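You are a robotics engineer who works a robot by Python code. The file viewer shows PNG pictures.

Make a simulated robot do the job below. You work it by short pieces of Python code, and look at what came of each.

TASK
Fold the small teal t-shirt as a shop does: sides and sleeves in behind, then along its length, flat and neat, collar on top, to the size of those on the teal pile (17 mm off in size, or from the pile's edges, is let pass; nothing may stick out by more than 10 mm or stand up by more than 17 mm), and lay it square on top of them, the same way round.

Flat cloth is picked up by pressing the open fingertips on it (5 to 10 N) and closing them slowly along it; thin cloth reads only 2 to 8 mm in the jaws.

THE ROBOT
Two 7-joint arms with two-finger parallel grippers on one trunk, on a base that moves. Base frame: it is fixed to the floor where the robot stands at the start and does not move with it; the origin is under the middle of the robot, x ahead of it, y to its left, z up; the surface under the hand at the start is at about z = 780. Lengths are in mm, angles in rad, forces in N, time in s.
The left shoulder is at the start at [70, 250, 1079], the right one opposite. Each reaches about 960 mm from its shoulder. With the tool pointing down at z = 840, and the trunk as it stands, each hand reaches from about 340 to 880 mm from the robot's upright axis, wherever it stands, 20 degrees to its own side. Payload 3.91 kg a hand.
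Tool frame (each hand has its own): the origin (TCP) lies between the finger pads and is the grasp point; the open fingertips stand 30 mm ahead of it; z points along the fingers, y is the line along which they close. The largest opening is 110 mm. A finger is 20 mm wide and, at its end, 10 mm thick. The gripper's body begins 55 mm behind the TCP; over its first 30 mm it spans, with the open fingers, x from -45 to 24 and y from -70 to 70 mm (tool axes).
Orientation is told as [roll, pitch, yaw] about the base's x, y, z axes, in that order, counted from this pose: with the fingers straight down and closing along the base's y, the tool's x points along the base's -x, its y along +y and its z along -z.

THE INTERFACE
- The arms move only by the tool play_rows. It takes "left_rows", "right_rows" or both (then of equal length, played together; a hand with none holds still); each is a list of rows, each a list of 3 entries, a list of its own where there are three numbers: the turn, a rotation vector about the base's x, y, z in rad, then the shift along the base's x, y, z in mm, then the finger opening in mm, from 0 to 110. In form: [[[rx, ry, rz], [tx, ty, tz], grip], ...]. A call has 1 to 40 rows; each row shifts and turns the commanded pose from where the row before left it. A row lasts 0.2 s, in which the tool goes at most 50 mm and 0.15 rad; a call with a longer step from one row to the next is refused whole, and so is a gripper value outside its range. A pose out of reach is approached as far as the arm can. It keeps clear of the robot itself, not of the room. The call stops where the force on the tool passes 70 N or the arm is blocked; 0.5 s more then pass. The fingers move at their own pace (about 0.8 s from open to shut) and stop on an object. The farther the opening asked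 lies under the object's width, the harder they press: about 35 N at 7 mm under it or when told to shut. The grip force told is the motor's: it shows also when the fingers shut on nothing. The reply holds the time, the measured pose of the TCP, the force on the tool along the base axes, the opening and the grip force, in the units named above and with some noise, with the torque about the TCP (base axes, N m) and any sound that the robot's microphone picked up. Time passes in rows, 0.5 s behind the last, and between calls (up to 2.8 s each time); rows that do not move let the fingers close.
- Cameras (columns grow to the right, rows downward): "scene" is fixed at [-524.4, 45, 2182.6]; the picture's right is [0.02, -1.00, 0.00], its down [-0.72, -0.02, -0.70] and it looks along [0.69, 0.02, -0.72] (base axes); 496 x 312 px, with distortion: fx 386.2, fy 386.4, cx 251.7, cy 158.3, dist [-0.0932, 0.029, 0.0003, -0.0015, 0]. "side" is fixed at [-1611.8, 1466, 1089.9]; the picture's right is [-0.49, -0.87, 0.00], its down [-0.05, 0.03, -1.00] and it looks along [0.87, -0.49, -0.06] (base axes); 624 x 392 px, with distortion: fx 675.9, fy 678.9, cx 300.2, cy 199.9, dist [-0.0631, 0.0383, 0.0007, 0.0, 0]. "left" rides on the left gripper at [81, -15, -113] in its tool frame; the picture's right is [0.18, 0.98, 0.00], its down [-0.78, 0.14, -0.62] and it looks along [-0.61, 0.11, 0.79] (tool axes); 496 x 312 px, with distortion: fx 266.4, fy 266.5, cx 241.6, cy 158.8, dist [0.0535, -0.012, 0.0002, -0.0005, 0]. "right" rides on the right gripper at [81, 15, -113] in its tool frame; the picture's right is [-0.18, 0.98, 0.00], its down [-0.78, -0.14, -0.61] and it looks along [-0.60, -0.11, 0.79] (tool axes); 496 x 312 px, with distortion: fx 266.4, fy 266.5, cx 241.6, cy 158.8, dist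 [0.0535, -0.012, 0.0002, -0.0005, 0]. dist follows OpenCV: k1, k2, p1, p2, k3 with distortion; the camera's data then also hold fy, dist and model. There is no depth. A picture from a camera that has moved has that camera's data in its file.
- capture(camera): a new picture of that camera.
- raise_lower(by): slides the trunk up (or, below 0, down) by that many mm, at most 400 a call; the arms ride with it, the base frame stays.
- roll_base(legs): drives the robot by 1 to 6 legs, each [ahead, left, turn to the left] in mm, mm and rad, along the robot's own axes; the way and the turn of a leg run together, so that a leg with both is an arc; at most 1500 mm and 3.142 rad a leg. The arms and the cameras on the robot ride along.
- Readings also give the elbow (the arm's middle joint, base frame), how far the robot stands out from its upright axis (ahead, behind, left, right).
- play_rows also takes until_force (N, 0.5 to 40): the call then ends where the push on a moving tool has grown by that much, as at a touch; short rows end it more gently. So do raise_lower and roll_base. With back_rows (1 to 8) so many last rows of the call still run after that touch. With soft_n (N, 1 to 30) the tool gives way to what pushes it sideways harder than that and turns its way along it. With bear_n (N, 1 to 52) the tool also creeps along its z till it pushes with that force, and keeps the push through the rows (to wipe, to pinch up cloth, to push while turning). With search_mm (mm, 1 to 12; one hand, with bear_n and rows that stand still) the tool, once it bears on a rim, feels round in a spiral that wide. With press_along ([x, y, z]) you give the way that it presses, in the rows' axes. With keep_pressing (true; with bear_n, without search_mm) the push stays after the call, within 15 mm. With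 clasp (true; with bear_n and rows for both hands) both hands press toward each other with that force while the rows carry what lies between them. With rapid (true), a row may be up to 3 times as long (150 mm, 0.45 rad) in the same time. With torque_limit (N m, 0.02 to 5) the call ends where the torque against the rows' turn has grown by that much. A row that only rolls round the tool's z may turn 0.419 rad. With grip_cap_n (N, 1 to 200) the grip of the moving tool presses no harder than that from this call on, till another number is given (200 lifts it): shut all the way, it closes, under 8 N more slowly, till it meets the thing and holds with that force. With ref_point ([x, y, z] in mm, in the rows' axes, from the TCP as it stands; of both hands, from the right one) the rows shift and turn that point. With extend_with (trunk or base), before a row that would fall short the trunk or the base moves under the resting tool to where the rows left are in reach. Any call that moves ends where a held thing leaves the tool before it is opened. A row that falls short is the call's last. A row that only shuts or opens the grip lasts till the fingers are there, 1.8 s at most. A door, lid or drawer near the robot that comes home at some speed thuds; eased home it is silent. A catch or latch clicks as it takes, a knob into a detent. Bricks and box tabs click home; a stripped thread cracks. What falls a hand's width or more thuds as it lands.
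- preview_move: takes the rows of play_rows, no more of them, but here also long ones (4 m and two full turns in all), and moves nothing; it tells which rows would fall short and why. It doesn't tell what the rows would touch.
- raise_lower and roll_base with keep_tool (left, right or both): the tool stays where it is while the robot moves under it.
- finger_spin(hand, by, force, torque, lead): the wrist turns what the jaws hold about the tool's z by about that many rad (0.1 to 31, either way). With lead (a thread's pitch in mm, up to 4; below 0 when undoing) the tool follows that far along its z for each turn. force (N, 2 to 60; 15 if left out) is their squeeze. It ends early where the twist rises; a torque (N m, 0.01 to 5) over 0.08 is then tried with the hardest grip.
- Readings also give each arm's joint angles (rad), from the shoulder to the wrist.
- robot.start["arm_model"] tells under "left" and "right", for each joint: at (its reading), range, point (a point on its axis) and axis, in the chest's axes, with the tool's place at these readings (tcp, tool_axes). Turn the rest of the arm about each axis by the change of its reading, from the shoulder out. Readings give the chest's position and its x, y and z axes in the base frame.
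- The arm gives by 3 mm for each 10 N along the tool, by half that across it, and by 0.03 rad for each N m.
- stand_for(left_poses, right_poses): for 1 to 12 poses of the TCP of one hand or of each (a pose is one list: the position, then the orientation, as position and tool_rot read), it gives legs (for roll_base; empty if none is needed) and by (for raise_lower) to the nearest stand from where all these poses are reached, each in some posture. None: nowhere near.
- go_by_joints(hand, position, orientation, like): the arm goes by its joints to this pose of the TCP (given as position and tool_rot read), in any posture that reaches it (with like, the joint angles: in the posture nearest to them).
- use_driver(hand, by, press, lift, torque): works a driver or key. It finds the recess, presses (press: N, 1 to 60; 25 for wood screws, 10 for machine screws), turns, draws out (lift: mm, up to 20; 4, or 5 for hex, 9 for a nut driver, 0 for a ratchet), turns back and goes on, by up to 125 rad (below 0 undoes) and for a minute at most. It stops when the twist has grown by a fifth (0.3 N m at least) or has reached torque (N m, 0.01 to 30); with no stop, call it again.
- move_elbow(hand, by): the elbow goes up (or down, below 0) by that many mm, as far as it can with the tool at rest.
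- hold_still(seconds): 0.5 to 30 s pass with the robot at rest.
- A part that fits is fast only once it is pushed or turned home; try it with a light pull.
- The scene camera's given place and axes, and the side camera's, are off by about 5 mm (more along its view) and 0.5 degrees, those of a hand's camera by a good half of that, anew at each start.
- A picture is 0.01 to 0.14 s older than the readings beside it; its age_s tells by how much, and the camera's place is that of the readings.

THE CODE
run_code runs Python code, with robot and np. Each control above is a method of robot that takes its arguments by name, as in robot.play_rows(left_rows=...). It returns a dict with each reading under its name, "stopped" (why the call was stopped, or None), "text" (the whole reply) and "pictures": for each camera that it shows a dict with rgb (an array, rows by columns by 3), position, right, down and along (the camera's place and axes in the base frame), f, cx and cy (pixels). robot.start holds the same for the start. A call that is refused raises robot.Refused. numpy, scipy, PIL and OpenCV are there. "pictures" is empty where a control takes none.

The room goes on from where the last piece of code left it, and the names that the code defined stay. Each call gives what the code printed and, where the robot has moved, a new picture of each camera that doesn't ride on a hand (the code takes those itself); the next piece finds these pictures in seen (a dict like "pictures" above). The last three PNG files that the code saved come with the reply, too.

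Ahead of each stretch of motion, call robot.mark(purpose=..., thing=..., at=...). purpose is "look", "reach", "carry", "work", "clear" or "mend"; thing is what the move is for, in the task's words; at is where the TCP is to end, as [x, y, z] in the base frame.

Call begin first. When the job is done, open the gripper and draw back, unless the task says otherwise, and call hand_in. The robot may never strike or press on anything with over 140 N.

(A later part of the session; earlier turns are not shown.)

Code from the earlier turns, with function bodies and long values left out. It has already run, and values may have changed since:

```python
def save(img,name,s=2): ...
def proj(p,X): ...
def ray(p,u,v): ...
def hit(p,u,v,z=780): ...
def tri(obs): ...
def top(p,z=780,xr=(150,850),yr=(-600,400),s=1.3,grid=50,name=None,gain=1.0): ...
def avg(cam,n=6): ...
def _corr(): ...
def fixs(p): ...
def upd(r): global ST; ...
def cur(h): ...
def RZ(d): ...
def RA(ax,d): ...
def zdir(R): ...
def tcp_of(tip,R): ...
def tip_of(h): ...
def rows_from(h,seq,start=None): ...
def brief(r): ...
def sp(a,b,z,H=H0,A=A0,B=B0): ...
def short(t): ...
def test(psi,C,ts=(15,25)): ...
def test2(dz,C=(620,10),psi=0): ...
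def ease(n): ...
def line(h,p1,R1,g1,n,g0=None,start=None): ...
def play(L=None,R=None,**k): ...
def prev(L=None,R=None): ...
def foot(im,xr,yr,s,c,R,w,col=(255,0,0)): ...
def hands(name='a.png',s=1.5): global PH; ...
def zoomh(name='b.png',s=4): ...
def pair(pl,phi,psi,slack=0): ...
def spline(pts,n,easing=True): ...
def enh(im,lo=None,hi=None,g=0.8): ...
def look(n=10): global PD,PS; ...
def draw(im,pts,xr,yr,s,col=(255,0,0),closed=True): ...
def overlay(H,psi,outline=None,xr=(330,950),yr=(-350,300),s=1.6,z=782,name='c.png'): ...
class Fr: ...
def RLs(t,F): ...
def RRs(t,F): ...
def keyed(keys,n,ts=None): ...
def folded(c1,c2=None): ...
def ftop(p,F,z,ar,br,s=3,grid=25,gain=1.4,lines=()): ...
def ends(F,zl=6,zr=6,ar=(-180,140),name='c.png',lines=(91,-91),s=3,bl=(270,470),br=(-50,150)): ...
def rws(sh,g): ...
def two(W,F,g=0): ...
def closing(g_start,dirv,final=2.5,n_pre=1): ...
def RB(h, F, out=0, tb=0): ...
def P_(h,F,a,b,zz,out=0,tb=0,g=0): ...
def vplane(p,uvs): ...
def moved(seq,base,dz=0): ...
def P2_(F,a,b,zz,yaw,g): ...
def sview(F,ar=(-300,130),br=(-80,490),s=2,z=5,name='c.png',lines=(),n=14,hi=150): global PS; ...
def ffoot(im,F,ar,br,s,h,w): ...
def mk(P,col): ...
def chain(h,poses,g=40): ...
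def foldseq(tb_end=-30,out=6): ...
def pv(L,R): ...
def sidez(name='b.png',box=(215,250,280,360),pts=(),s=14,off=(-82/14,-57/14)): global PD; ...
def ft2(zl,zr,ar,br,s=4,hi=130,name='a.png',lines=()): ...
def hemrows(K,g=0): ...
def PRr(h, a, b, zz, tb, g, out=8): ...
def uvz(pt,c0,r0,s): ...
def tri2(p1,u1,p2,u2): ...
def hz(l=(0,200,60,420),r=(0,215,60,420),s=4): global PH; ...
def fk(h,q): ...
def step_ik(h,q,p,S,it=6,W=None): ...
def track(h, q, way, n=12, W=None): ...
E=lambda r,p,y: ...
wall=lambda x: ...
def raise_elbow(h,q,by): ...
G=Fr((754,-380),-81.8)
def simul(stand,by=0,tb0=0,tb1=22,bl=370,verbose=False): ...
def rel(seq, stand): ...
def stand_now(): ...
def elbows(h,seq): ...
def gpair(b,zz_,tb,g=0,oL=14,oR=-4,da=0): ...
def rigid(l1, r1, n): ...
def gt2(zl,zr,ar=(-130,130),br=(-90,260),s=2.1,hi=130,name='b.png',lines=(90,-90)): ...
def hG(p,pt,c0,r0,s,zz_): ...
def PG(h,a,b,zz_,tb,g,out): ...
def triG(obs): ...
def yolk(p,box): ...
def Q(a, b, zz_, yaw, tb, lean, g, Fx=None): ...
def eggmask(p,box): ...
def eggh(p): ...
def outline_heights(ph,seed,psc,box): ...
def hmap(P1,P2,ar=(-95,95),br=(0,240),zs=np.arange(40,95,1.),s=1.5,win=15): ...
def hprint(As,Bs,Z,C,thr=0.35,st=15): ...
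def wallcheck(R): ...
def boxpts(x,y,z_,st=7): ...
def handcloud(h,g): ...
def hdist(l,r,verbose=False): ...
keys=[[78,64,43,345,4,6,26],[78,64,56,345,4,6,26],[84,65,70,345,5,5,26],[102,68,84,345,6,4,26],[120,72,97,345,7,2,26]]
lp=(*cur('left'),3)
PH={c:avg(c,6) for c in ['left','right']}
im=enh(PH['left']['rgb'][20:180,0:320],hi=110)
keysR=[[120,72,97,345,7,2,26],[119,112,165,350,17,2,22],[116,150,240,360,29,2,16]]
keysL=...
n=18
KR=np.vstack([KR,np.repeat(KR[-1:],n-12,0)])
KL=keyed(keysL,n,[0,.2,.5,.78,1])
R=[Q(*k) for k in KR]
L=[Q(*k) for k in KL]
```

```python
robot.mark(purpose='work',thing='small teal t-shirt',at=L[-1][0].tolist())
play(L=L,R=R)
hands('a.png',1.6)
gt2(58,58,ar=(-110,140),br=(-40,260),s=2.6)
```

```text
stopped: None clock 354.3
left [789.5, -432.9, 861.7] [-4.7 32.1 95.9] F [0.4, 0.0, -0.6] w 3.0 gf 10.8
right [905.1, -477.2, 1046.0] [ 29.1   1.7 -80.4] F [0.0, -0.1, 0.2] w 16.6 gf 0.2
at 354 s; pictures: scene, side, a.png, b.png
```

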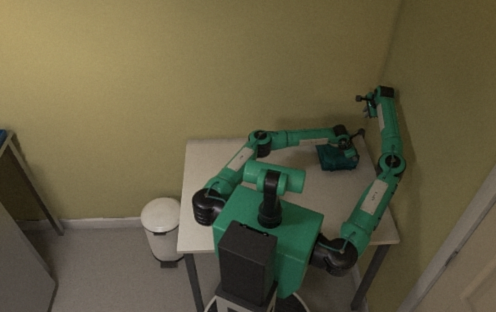

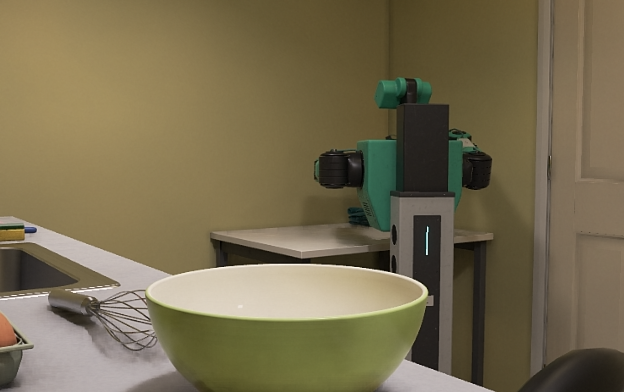

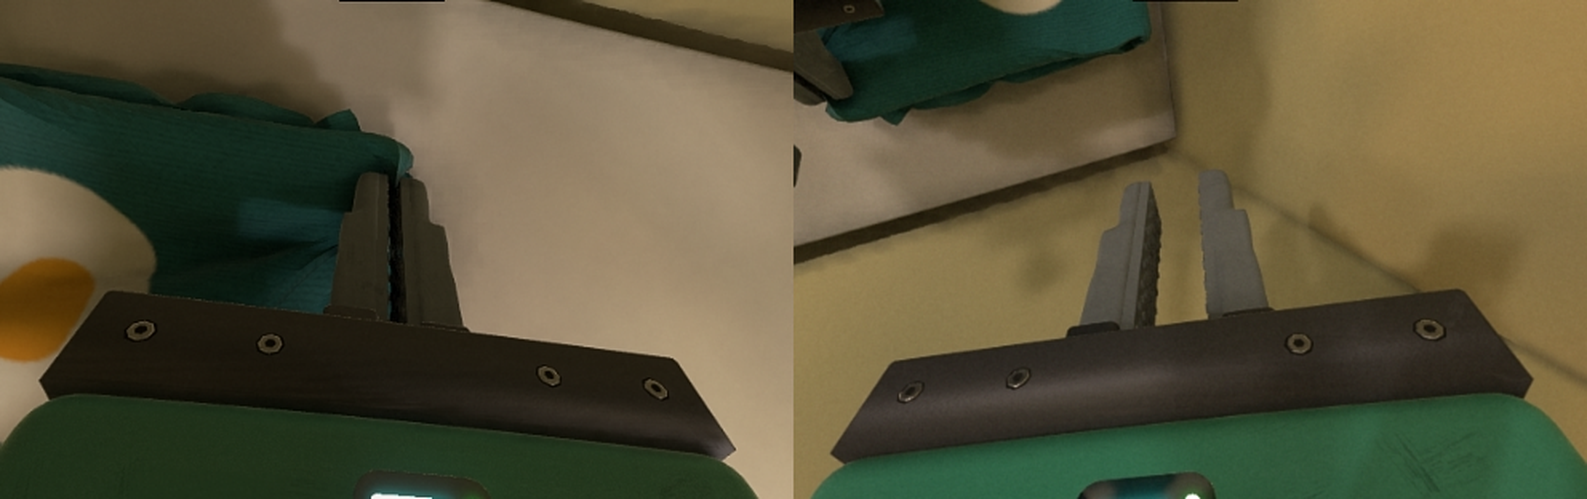

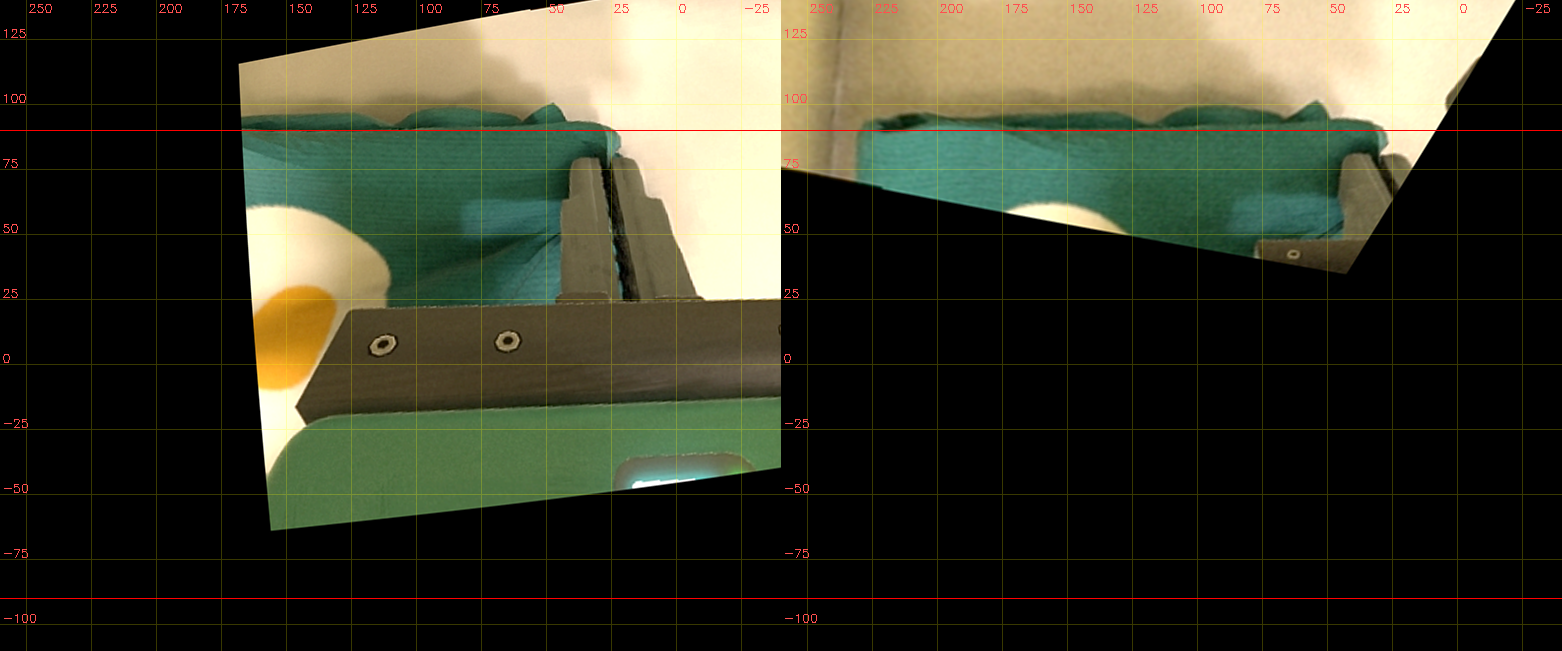

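```python
PH={c:avg(c,8) for c in ['left','right']}
im=enh(PH['right']['rgb'][0:100,0:250],hi=90); save(im,'a.png',6)
im=enh(PH['left']['rgb'][30:130,0:280],hi=90); save(im,'b.png',5.5)
for c in PH: print(c,G.ab(PH[c]['position']))
```

```text
left [ 65.3  32.3 220. ]
right [ 42.   91.7 374. ]
at 354 s; pictures: a.png, b.png
```

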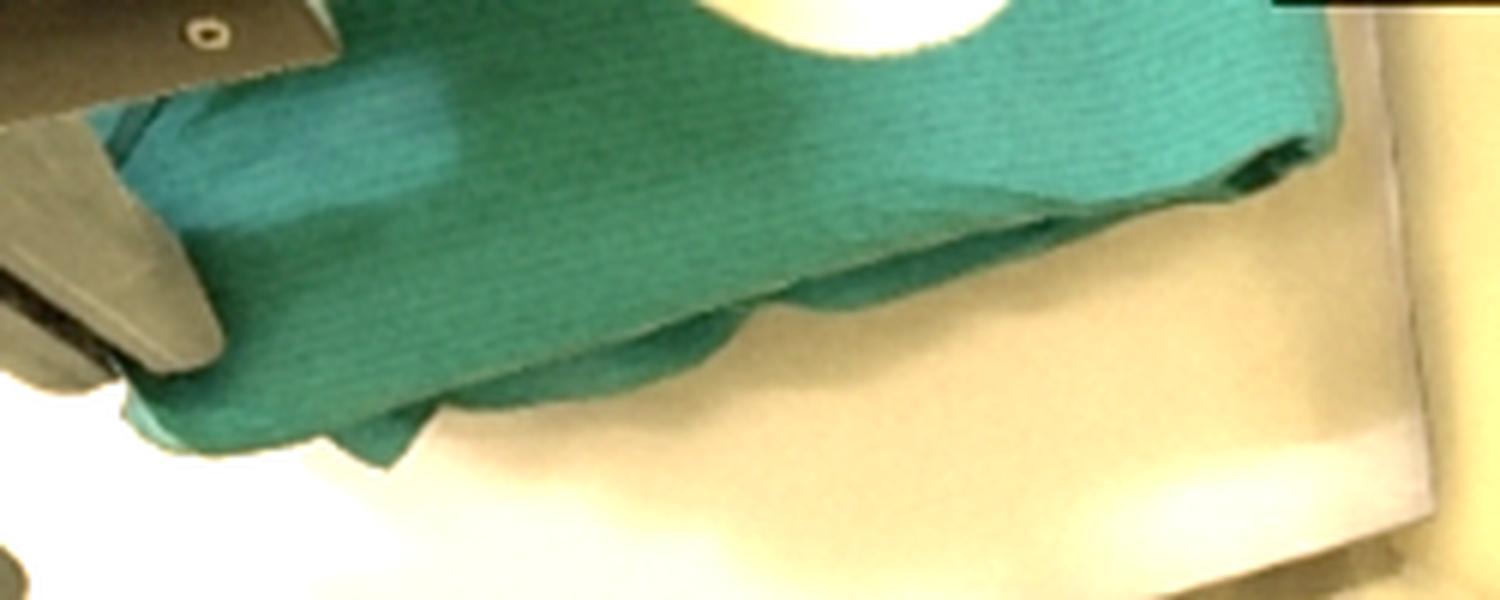

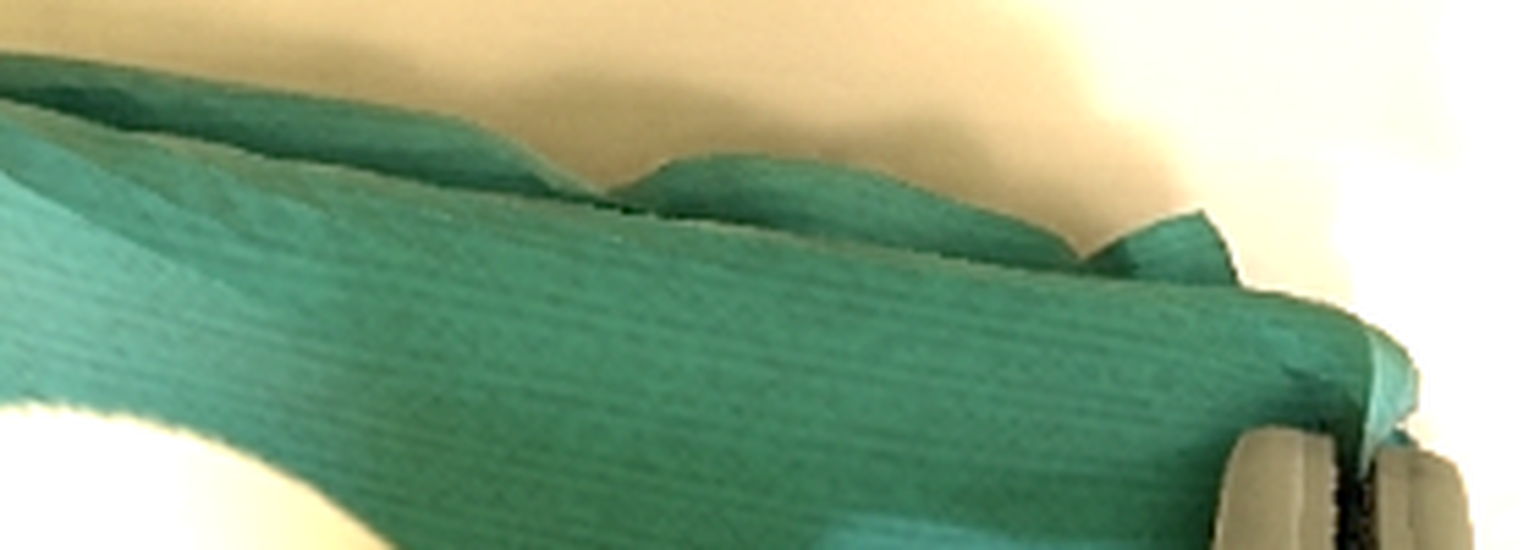

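```python
for nm,pr,pl in [('corner',(388,469),(1203,209)),('notch1',(442,406),(1080,260)),('notch2',(758,302),(605,193)),('lobe',(700,360),(690,157))]:
    print(nm,triG([(PH['right'],pr,0,0,6),(PH['left'],pl,0,30,5.5)]))
    for z_ in (42,48,54): print('   ',z_,hG(PH['right'],pr,0,0,6,z_),hG(PH['left'],pl,0,30,5.5,z_))
for nm,pr in [('lobe1',(600,392)),('lobe2',(860,309)),('far',(1225,202)),('corner far',(1335,150)),('top edge',(600,345)),('top edge',(900,255)),('shoulder',(220,457))]:
    print(nm,[hG(PH['right'],pr,0,0,6,z_).tolist() for z_ in (45,55,62)])
```

```text
corner (array([107.8,  50.4,  24.8]), [[0.1, 0.2], [-0.1, 0.3]])
    42 [104.4  52.5  42. ] [104.3  48.8  42. ]
    48 [103.2  53.2  48. ] [103.   48.2  48. ]
    54 [102.1  53.9  54. ] [101.7  47.7  54. ]
notch1 (array([98.5, 63.8, 32. ]), [[-0.3, -0.5], [0.1, -0.7]])
    42 [97.3 64.6 42. ] [96.2 62.1 42. ]
    48 [96.3 65.1 48. ] [95.2 61.1 48. ]
    54 [95.3 65.6 54. ] [94.2 60.1 54. ]
notch2 (array([ 95.5, 119.3,  35.4]), [[0.0, 0.1], [-0.0, 0.1]])
    42 [ 94.4 118.8  42. ] [ 94.5 116.2  42. ]
    48 [ 93.5 118.3  48. ] [ 93.6 113.4  48. ]
    54 [ 92.5 117.8  54. ] [ 92.6 110.6  54. ]
lobe (array([ 99.7, 105.5,  46.4]), [[-0.2, -0.4], [0.0, -0.7]])
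    42 [100.9 105.6  42. ] [100.1 107.3  42. ]
    48 [ 99.8 105.4  48. ] [ 99.  104.7  48. ]
    54 [ 98.8 105.1  54. ] [ 97.8 102.2  54. ]
lobe1 [[101.0, 88.1, 45.0], [99.2, 88.3, 55.0], [98.0, 88.3, 62.0]]
lobe2 [[99.4, 134.7, 45.0], [97.6, 133.4, 55.0], [96.4, 132.5, 62.0]]
far [[98.9, 208.2, 45.0], [97.2, 204.7, 55.0], [95.9, 202.2, 62.0]]
corner far [[95.5, 233.5, 45.0], [93.9, 229.2, 55.0], [92.7, 226.1, 62.0]]
top edge [[94.0, 91.5, 45.0], [92.5, 91.5, 55.0], [91.4, 91.5, 62.0]]
top edge [[92.7, 144.9, 45.0], [91.1, 143.2, 55.0], [90.0, 142.1, 62.0]]
shoulder [[95.7, 32.5, 45.0], [94.1, 34.3, 55.0], [92.9, 35.6, 62.0]]
at 354 s; pictures: none, as the robot has not moved
```

```python
keysL=[[73,30,56,180,4,-32,0],[62,33,66,180,6,-41,0],[46,38,82,180,8,-50,0],[33,41,93,180,10,-54,0],[32,41,93,180,10,-54,0]]
keysR=[[116,150,240,360,29,2,16],[117,140,222,358,26,2,18],[119,112,165,350,17,2,24],[121,78,98,345,8,2,28],[122,70,52,345,5,2,28],[120,68,35,345,4,2,28]]
n=20
KL=keyed(keysL,12,[0,.3,.6,.9,1]); KL=np.vstack([KL,np.repeat(KL[-1:],n-12,0)])
KR=keyed(keysR,n,[0,.12,.36,.66,.88,1])
L1=[Q(*k) for k in KL]; R1=[Q(*k) for k in KR]
print([hdist(l,r)[0] for l,r in zip(L1,R1)]); wallcheck(R1); ok=prev(L=L1,R=R1)
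keysR2=[[120,68,35,345,4,2,28],[111,68,36,345,4,3,28],[104,68,44,345,4,4,28],[94,68,50,345,4,5,28],[83,68,52,345,4,6,28],[77,68,51,345,4,6,28]]
R2=[Q(*k) for k in keyed(keysR2,14)]
print([hdist(L1[-1],r)[0] for r in R2]); wallcheck(R2)
lay=[[32,41,93,180,10,-54,0],[45,42,104,180,10,-54,0],[60,40,102,180,9,-54,0],[67,36,86,180,8,-53,0],[71,32,70,180,6,-51,0],[73,30,57,180,5,-48,0]]
for rp in ([120,72,97,345,7,2,26],[120,85,105,345,10,2,26],[120,100,130,348,14,2,26]):
    print(rp,[hdist(Q(*k),Q(*rp)) for k in lay])
```

```text
[33.3, 33.0, 36.3, 44.5, 56.8, 61.7, 55.0, 54.4, 54.7, 53.2, 51.2, 48.3, 45.8, 46.7, 50.8, 54.0, 49.6, 45.9, 42.6, 40.1]
elbow clear 39 cam clear 132 wrist clear 17 err 0.0
every row is in reach
[39.0, 38.0, 37.0, 36.3, 37.3, 38.0, 37.2, 35.7, 33.4, 31.2, 29.1, 27.3, 26.1, 25.2]
elbow clear 36 cam clear 135 wrist clear 20 err 0.0
[120, 72, 97, 345, 7, 2, 26] [(43.4, 'cam', 'cam'), (34.1, 'cam', 'cam'), (27.2, 'cam', 'cam'), (25.7, 'cam', 'cam'), (22.0, 'cam', 'cam'), (17.3, 'cam', 'cam')]
[120, 85, 105, 345, 10, 2, 26] [(48.8, 'cam', 'cam'), (38.8, 'cam', 'cam'), (32.3, 'cam', 'cam'), (30.1, 'fingers', 'fingers'), (27.3, 'cam', 'cam'), (22.9, 'cam', 'cam')]
[120, 100, 130, 348, 14, 2, 26] [(52.1, 'cam', 'cam'), (40.8, 'cam', 'cam'), (33.7, 'cam', 'cam'), (34.0, 'cam', 'cam'), (31.4, 'cam', 'cam'), (34.3, 'cam', 'cam')]
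at 354 s; pictures: scene, side
```

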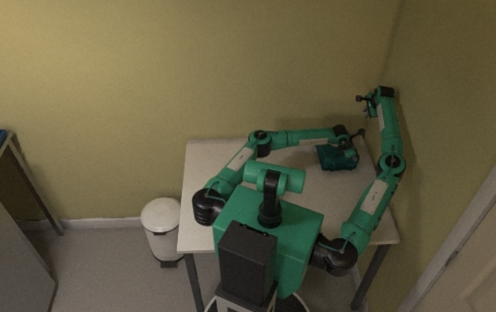

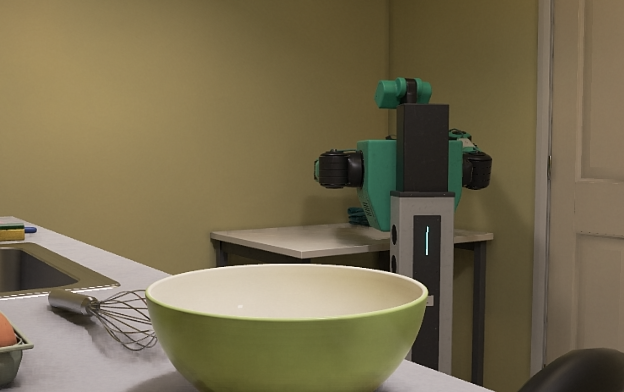

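```python
robot.mark(purpose='mend',thing='small teal t-shirt',at=R2[-1][0].tolist())
play(L=L1,R=R1)
hands('a.png',1.6)
gt2(45,45,ar=(0,140),br=(-20,200),s=3.5)
```

```text
stopped: None clock 358.8
left [793.1, -382.1, 890.8] [-16.1  52.7  85.1] F [0.4, 0.0, -0.8] w 3.0 gf 10.8
right [836.8, -490.3, 844.7] [  3.1   3.3 -96.8] F [0.1, -0.1, 0.5] w 28.5 gf 0.0
at 359 s; pictures: scene, side, a.png, b.png
```

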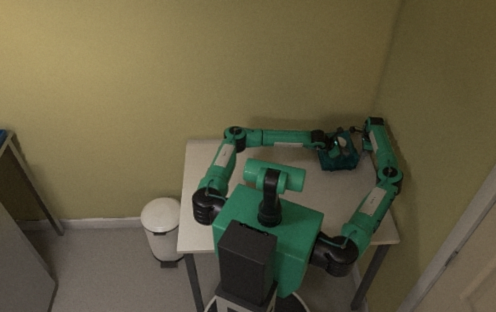

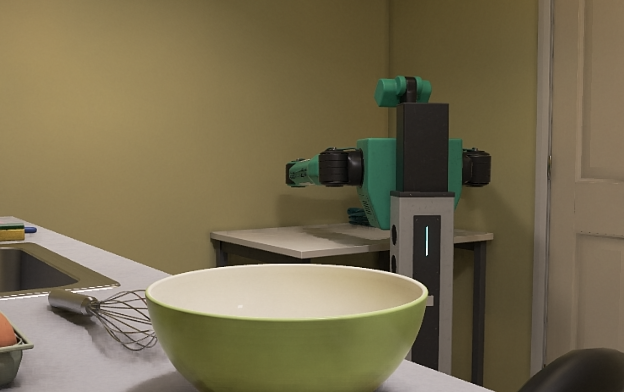

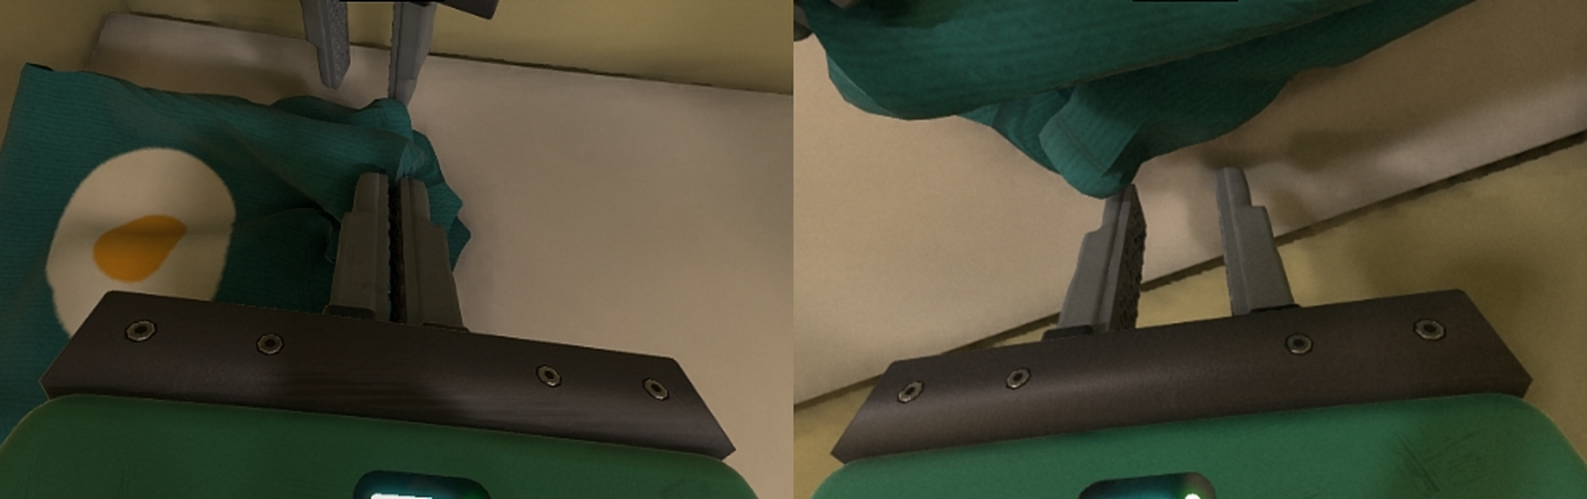

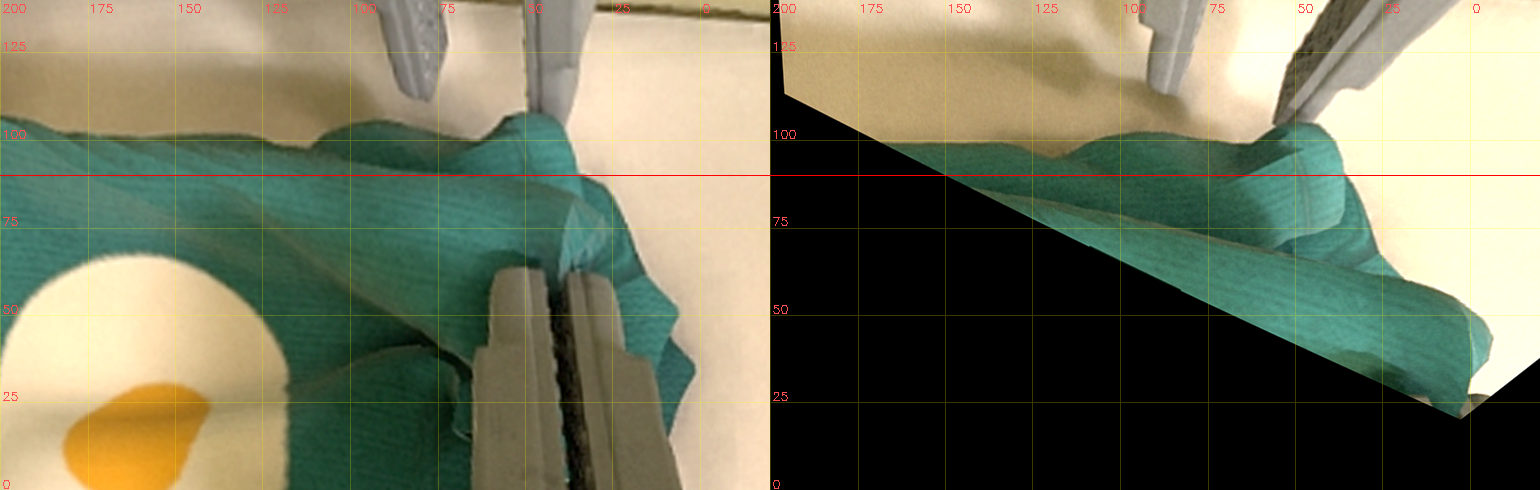

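```python
keysR2=[[120,68,35,345,4,2,28],[111,67,36,345,4,3,28],[104,66,44,345,4,4,28],[94,66,50,345,4,5,28],[82,66,52,345,4,6,28],[75,66,50,345,4,6,28]]
R2=[Q(*k) for k in keyed(keysR2,14)]
print([hdist(L1[-1],r)[0] for r in R2])
play(R=R2)
r=upd(robot.play_rows(right_rows=[rws([0,0,0],28)]*6,bear_n=7)); brief(r); print(G.ab(tip_of('right')))
hands('a.png',1.6)
```

```text
[39.1, 38.0, 37.1, 36.4, 37.5, 38.1, 37.4, 35.9, 33.3, 30.8, 28.4, 26.3, 24.7, 23.4]
stopped: None clock 362.1
left [793.1, -382.1, 890.8] [-16.1  52.7  85.1] F [0.4, -0.1, -1.3] w 3.0 gf 10.7
right [828.5, -447.4, 860.1] [  2.5   6.6 -96.6] F [0.2, -0.2, 0.6] w 25.5 gf 0.0
stopped: None clock 363.5
left [793.0, -381.9, 890.9] [-16.1  52.7  85.1] F [0.2, -0.1, -1.1] w 3.0 gf 10.3
right [828.8, -446.8, 853.7] [  2.4   6.9 -96.6] F [1.1, -0.9, 6.2] w 28.1 gf 0.0
[73.6 66.6 43.9]
at 364 s; pictures: scene, side, a.png
```

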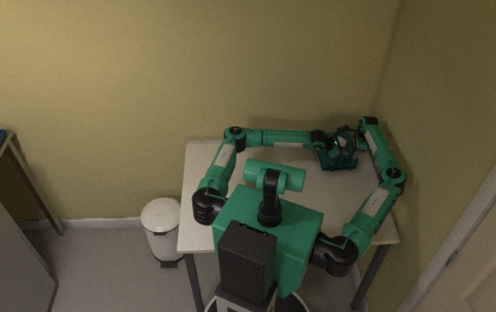

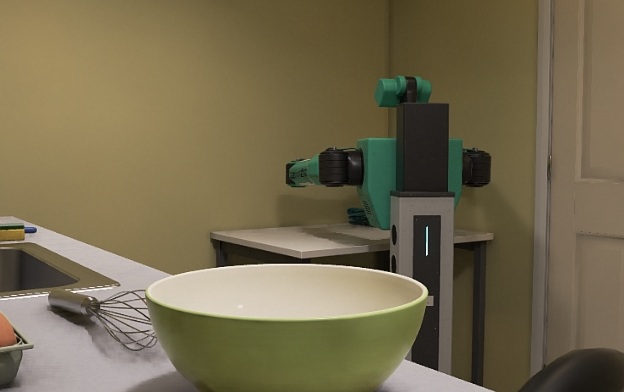

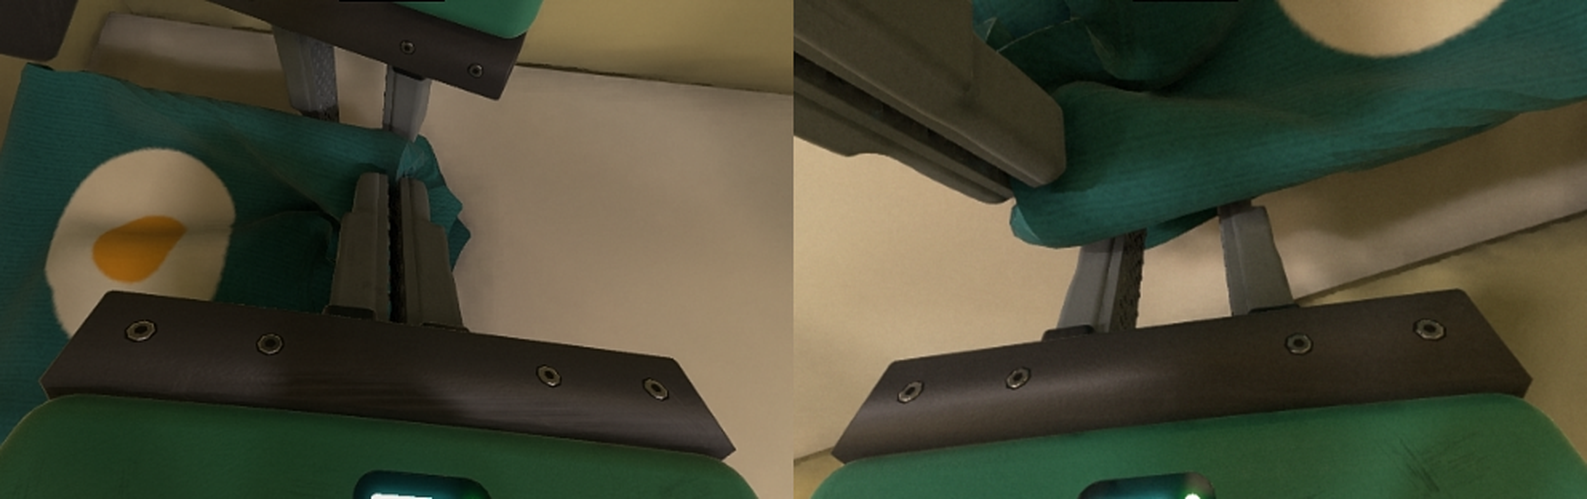

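```python
keys=[[73.6,66.5,44,345,4,6,28],[73.6,66.5,57,345,4,6,28],[80,67,72,345,5,5,28],[100,74,88,345,7,4,28],[120,85,105,345,10,2,28]]
R=[Q(*k) for k in keyed(keys,12,[0,.3,.55,.8,1])]
lp=(*cur('left'),3)
print([hdist(lp,r)[0] for r in R]); wallcheck(R)
robot.mark(purpose='clear',thing='small teal t-shirt',at=R[-1][0].tolist())
play(R=R)
hands('a.png',1.6)
im=enh(avg('right',6)['rgb'][0:110,40:300],hi=90); save(im,'c.png',5)
gt2(55,55,ar=(0,140),br=(-20,200),s=3.5)
```

```text
[19.3, 21.2, 22.4, 21.8, 22.4, 24.8, 26.2, 30.2, 34.7, 39.2, 43.9, 47.6]
elbow clear 31 cam clear 134 wrist clear 18 err 0.0
stopped: None clock 366.3
left [793.1, -382.2, 890.9] [-16.1  52.7  85.1] F [0.1, -0.1, -1.3] w 3.0 gf 10.7
right [849.8, -488.1, 911.5] [  9.2   4.2 -96.4] F [0.1, 0.1, 0.4] w 28.5 gf 0.0
at 366 s; pictures: scene, side, a.png, c.png, b.png
```

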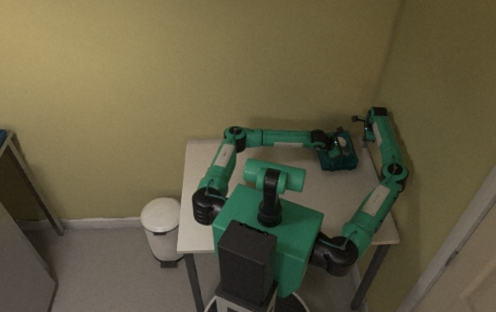

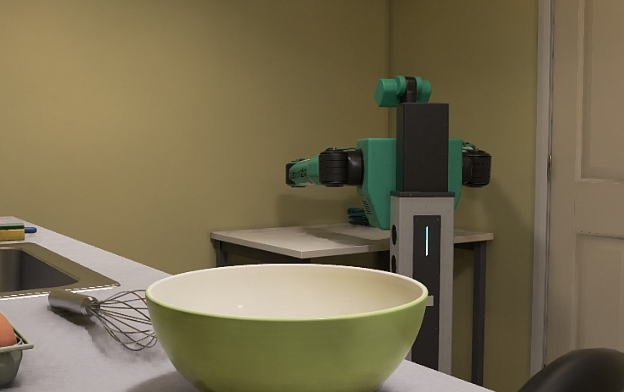

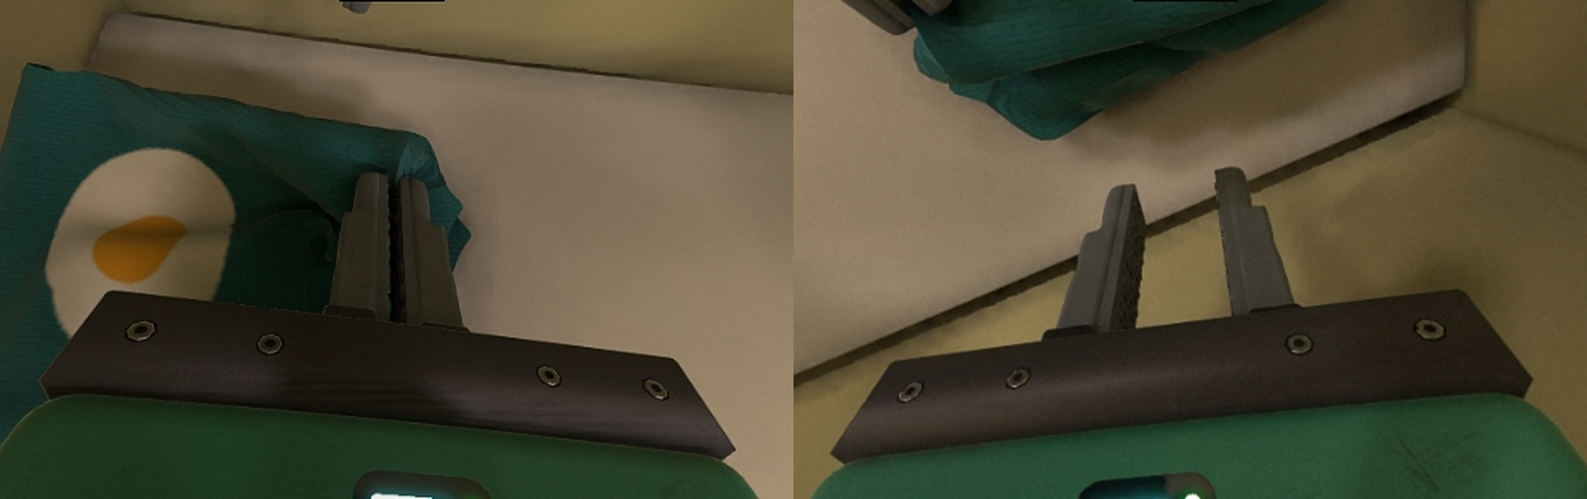

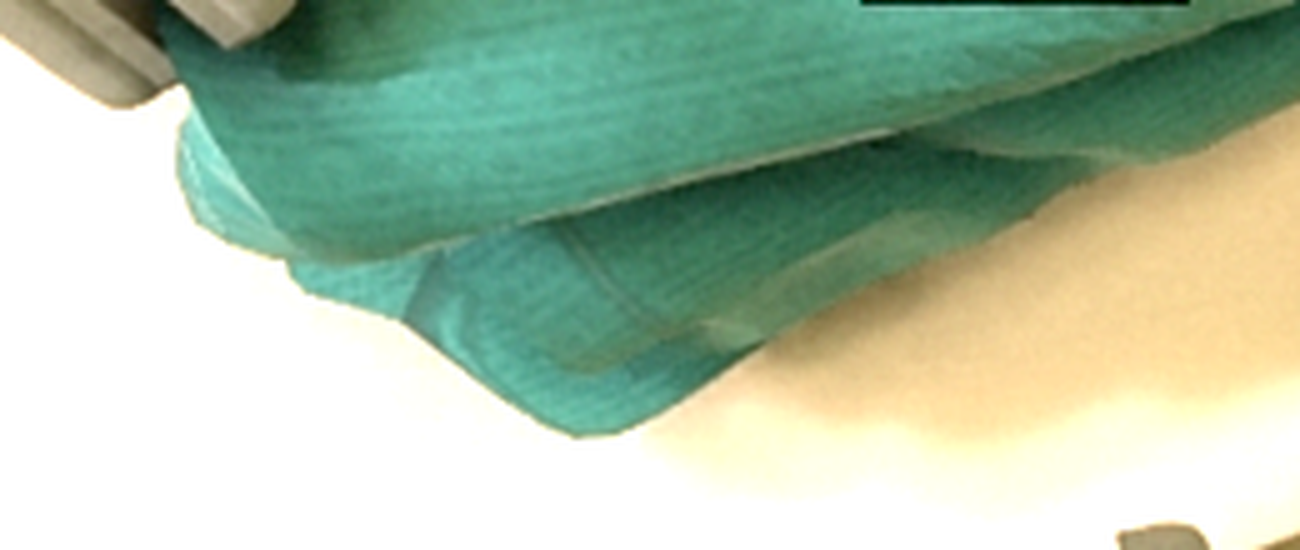

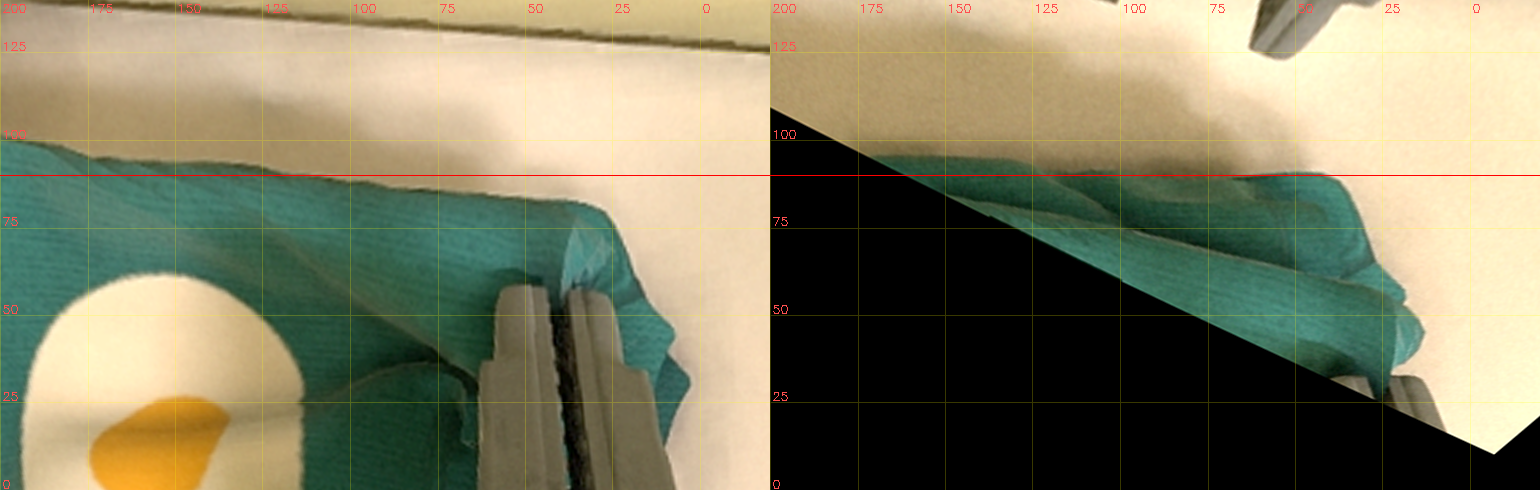

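```python
lay=[[32,41,93,180,10,-54,0],[44,42,103,180,10,-54,0],[58,40,102,180,9,-54,0],[66,36,89,180,8,-53,0]]
L=[Q(*k) for k in keyed(lay,10)]
rp=(*cur('right'),28)
print([hdist(l,rp)[0] for l in L])
robot.mark(purpose='work',thing='small teal t-shirt',at=Q(73,30,57,180,5,-48,0)[0].tolist())
play(L=L)
hands('a.png',1.6)
gt2(55,55,ar=(0,140),br=(-20,200),s=3.5)
```

```text
[45.2, 42.5, 39.9, 37.7, 35.1, 32.6, 31.2, 30.5, 30.5, 29.9]
stopped: None clock 368.5
left [793.4, -417.0, 886.9] [-13.7  52.3  87.2] F [0.3, 0.0, -0.9] w 3.0 gf 10.1
right [850.0, -488.3, 911.2] [  9.1   4.2 -96.4] F [0.1, 0.2, 0.2] w 28.5 gf 0.1
at 369 s; pictures: scene, side, a.png, b.png
```

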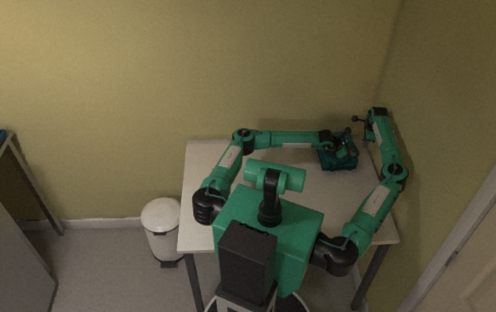

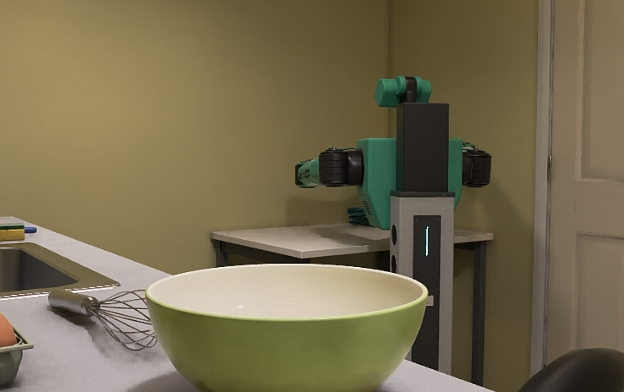

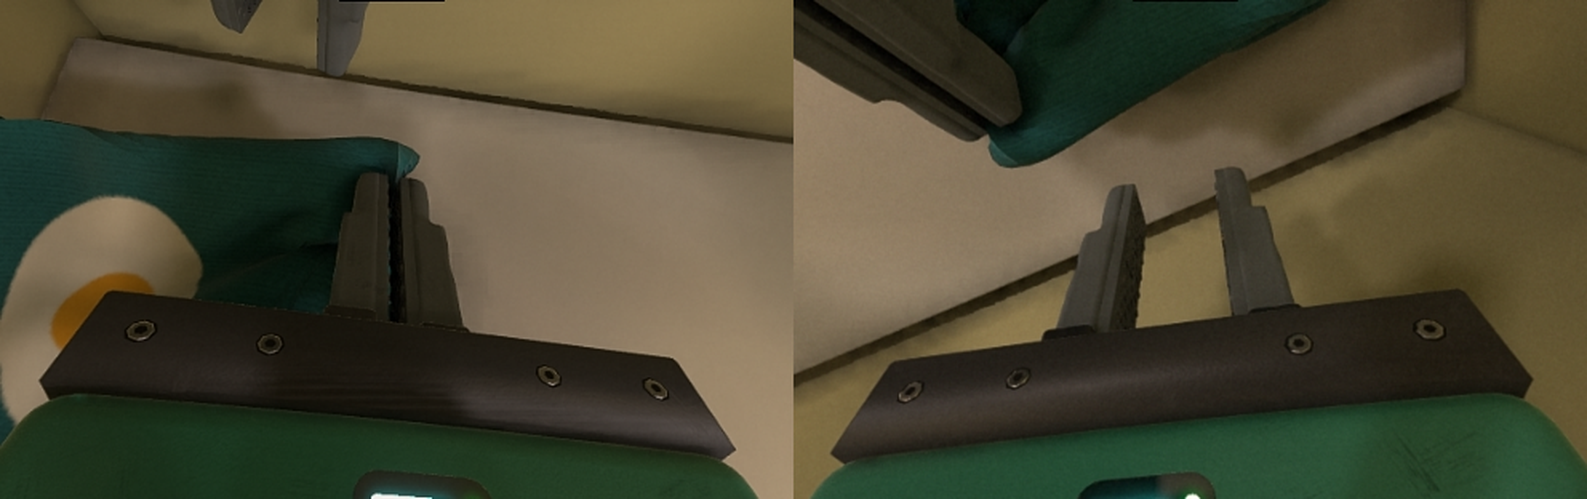

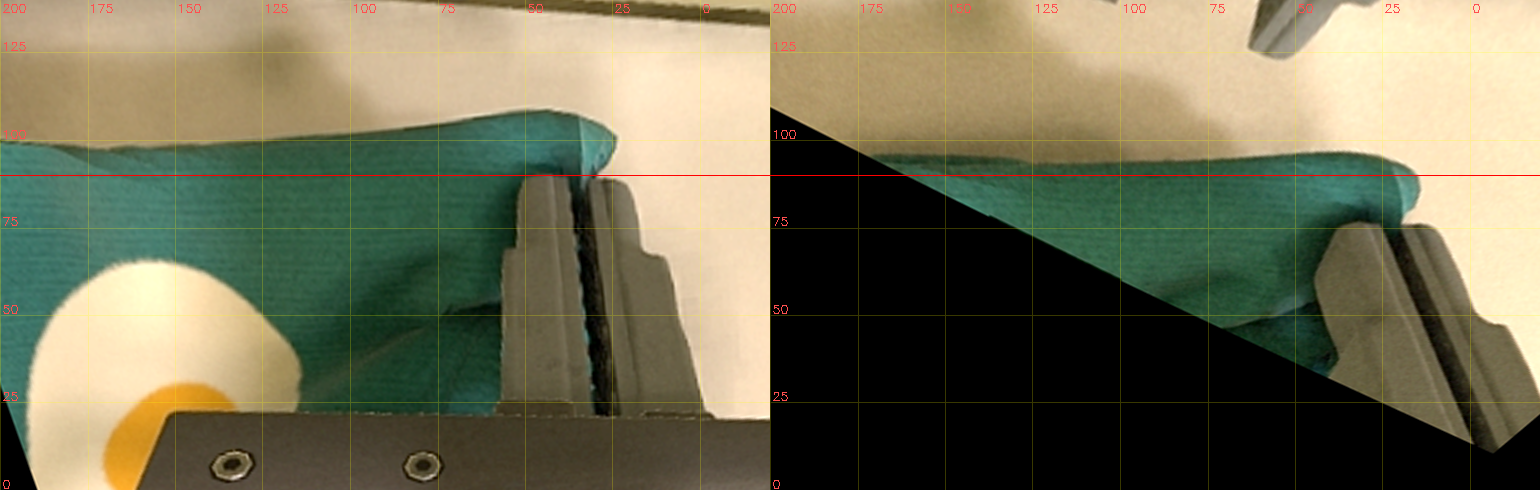

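```python
lay=[[66,36,89,180,8,-53,0],[69,32,74,180,6,-49,0],[71,29,62,180,5,-41,0],[71.5,28,55,180,4,-32,0]]
keysR=[[120,85,105,345,10,2,28],[119,112,165,350,17,2,22],[116,150,240,360,29,2,16]]
n=14
KR=keyed(keysR,11); KR=np.vstack([KR,np.repeat(KR[-1:],n-11,0)])
L=[Q(*k) for k in keyed(lay,n,[0,.4,.72,1])]; R=[Q(*k) for k in KR]
print([hdist(l,r)[0] for l,r in zip(L,R)]); wallcheck(R)
assert min(hdist(l,r)[0] for l,r in zip(L,R))>18
play(L=L,R=R)
hands('a.png',1.6)
gt2(58,58,ar=(-60,140),br=(-20,260),s=2.8)
```

```text
[32.3, 33.0, 33.7, 35.4, 41.6, 49.8, 48.5, 45.9, 41.6, 40.8, 41.5, 38.6, 37.2, 36.9]
elbow clear 38 cam clear 134 wrist clear 18 err 0.0
stopped: None clock 372.0
left [787.5, -431.4, 860.0] [-4.5 31.9 96. ] F [0.7, -0.2, -0.6] w 3.0 gf 10.2
right [905.0, -477.6, 1046.5] [ 29.1   1.7 -80.8] F [0.1, 0.0, 0.2] w 15.5 gf 0.2
at 372 s; pictures: scene, side, a.png, b.png
```

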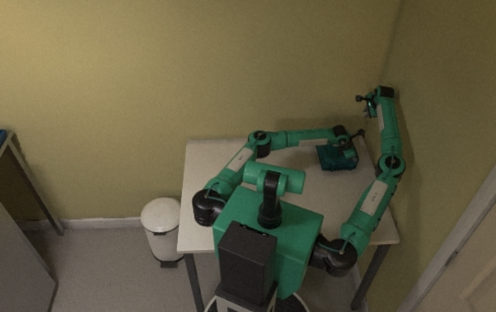

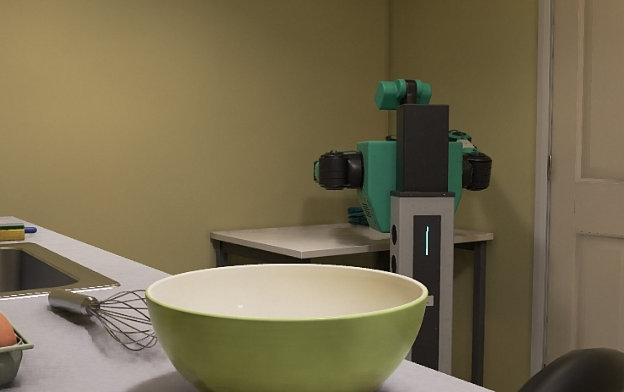

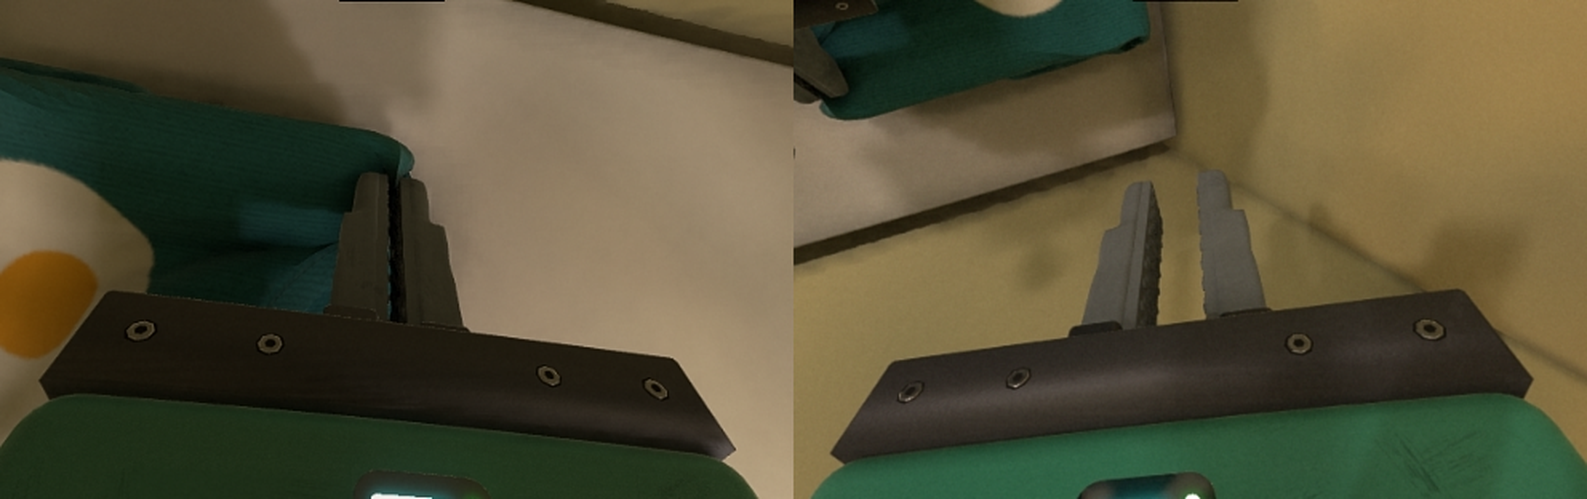

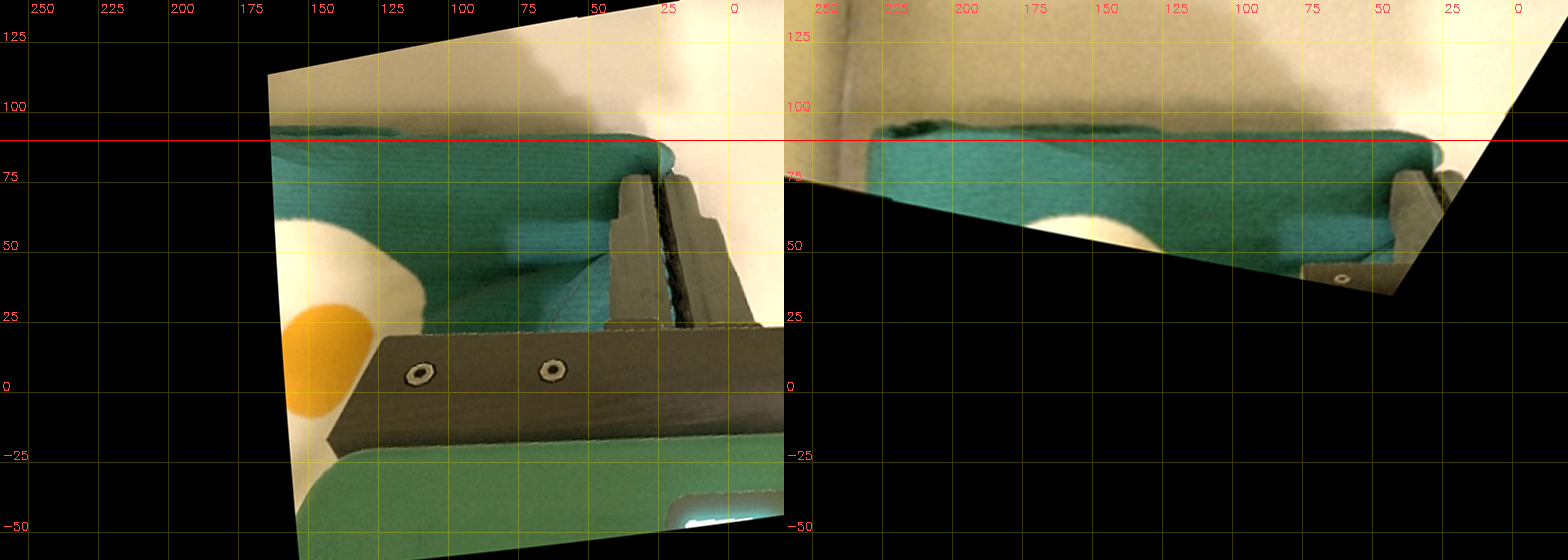

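```python
rp=(*cur('right'),16)
ks=[[71.5,28,55,180,4,-32,0],[71,28,53,180,4,-26,0],[70.5,28,51.5,180,4,-21,0],[70.5,28,51,180,4,-19,0]]
L=[Q(*k) for k in keyed(ks,4)]
L+= [Q(70.5,28-(g-3)/2*0.9,51,180,4,-19,g) for g in (14,22,30,30)]
print([hdist(l,rp)[0] for l in L])
robot.mark(purpose='clear',thing='small teal t-shirt',at=L[-1][0].tolist())
play(L=L)
hands('a.png',1.6)
im=enh(avg('left',6)['rgb'][50:220,130:350],hi=90); save(im,'c.png',5)
```

```text
[37.3, 37.1, 36.4, 35.9, 36.0, 36.4, 37.1, 37.1]
stopped: None clock 373.7
left [776.6, -439.1, 859.2] [-4.4 18.7 96.5] F [0.4, 0.1, -0.5] w 30.0 gf 0.0
right [904.8, -477.9, 1046.5] [ 29.1   1.7 -80.8] F [0.0, -0.1, 0.4] w 15.5 gf 0.0
at 374 s; pictures: scene, side, a.png, c.png
```

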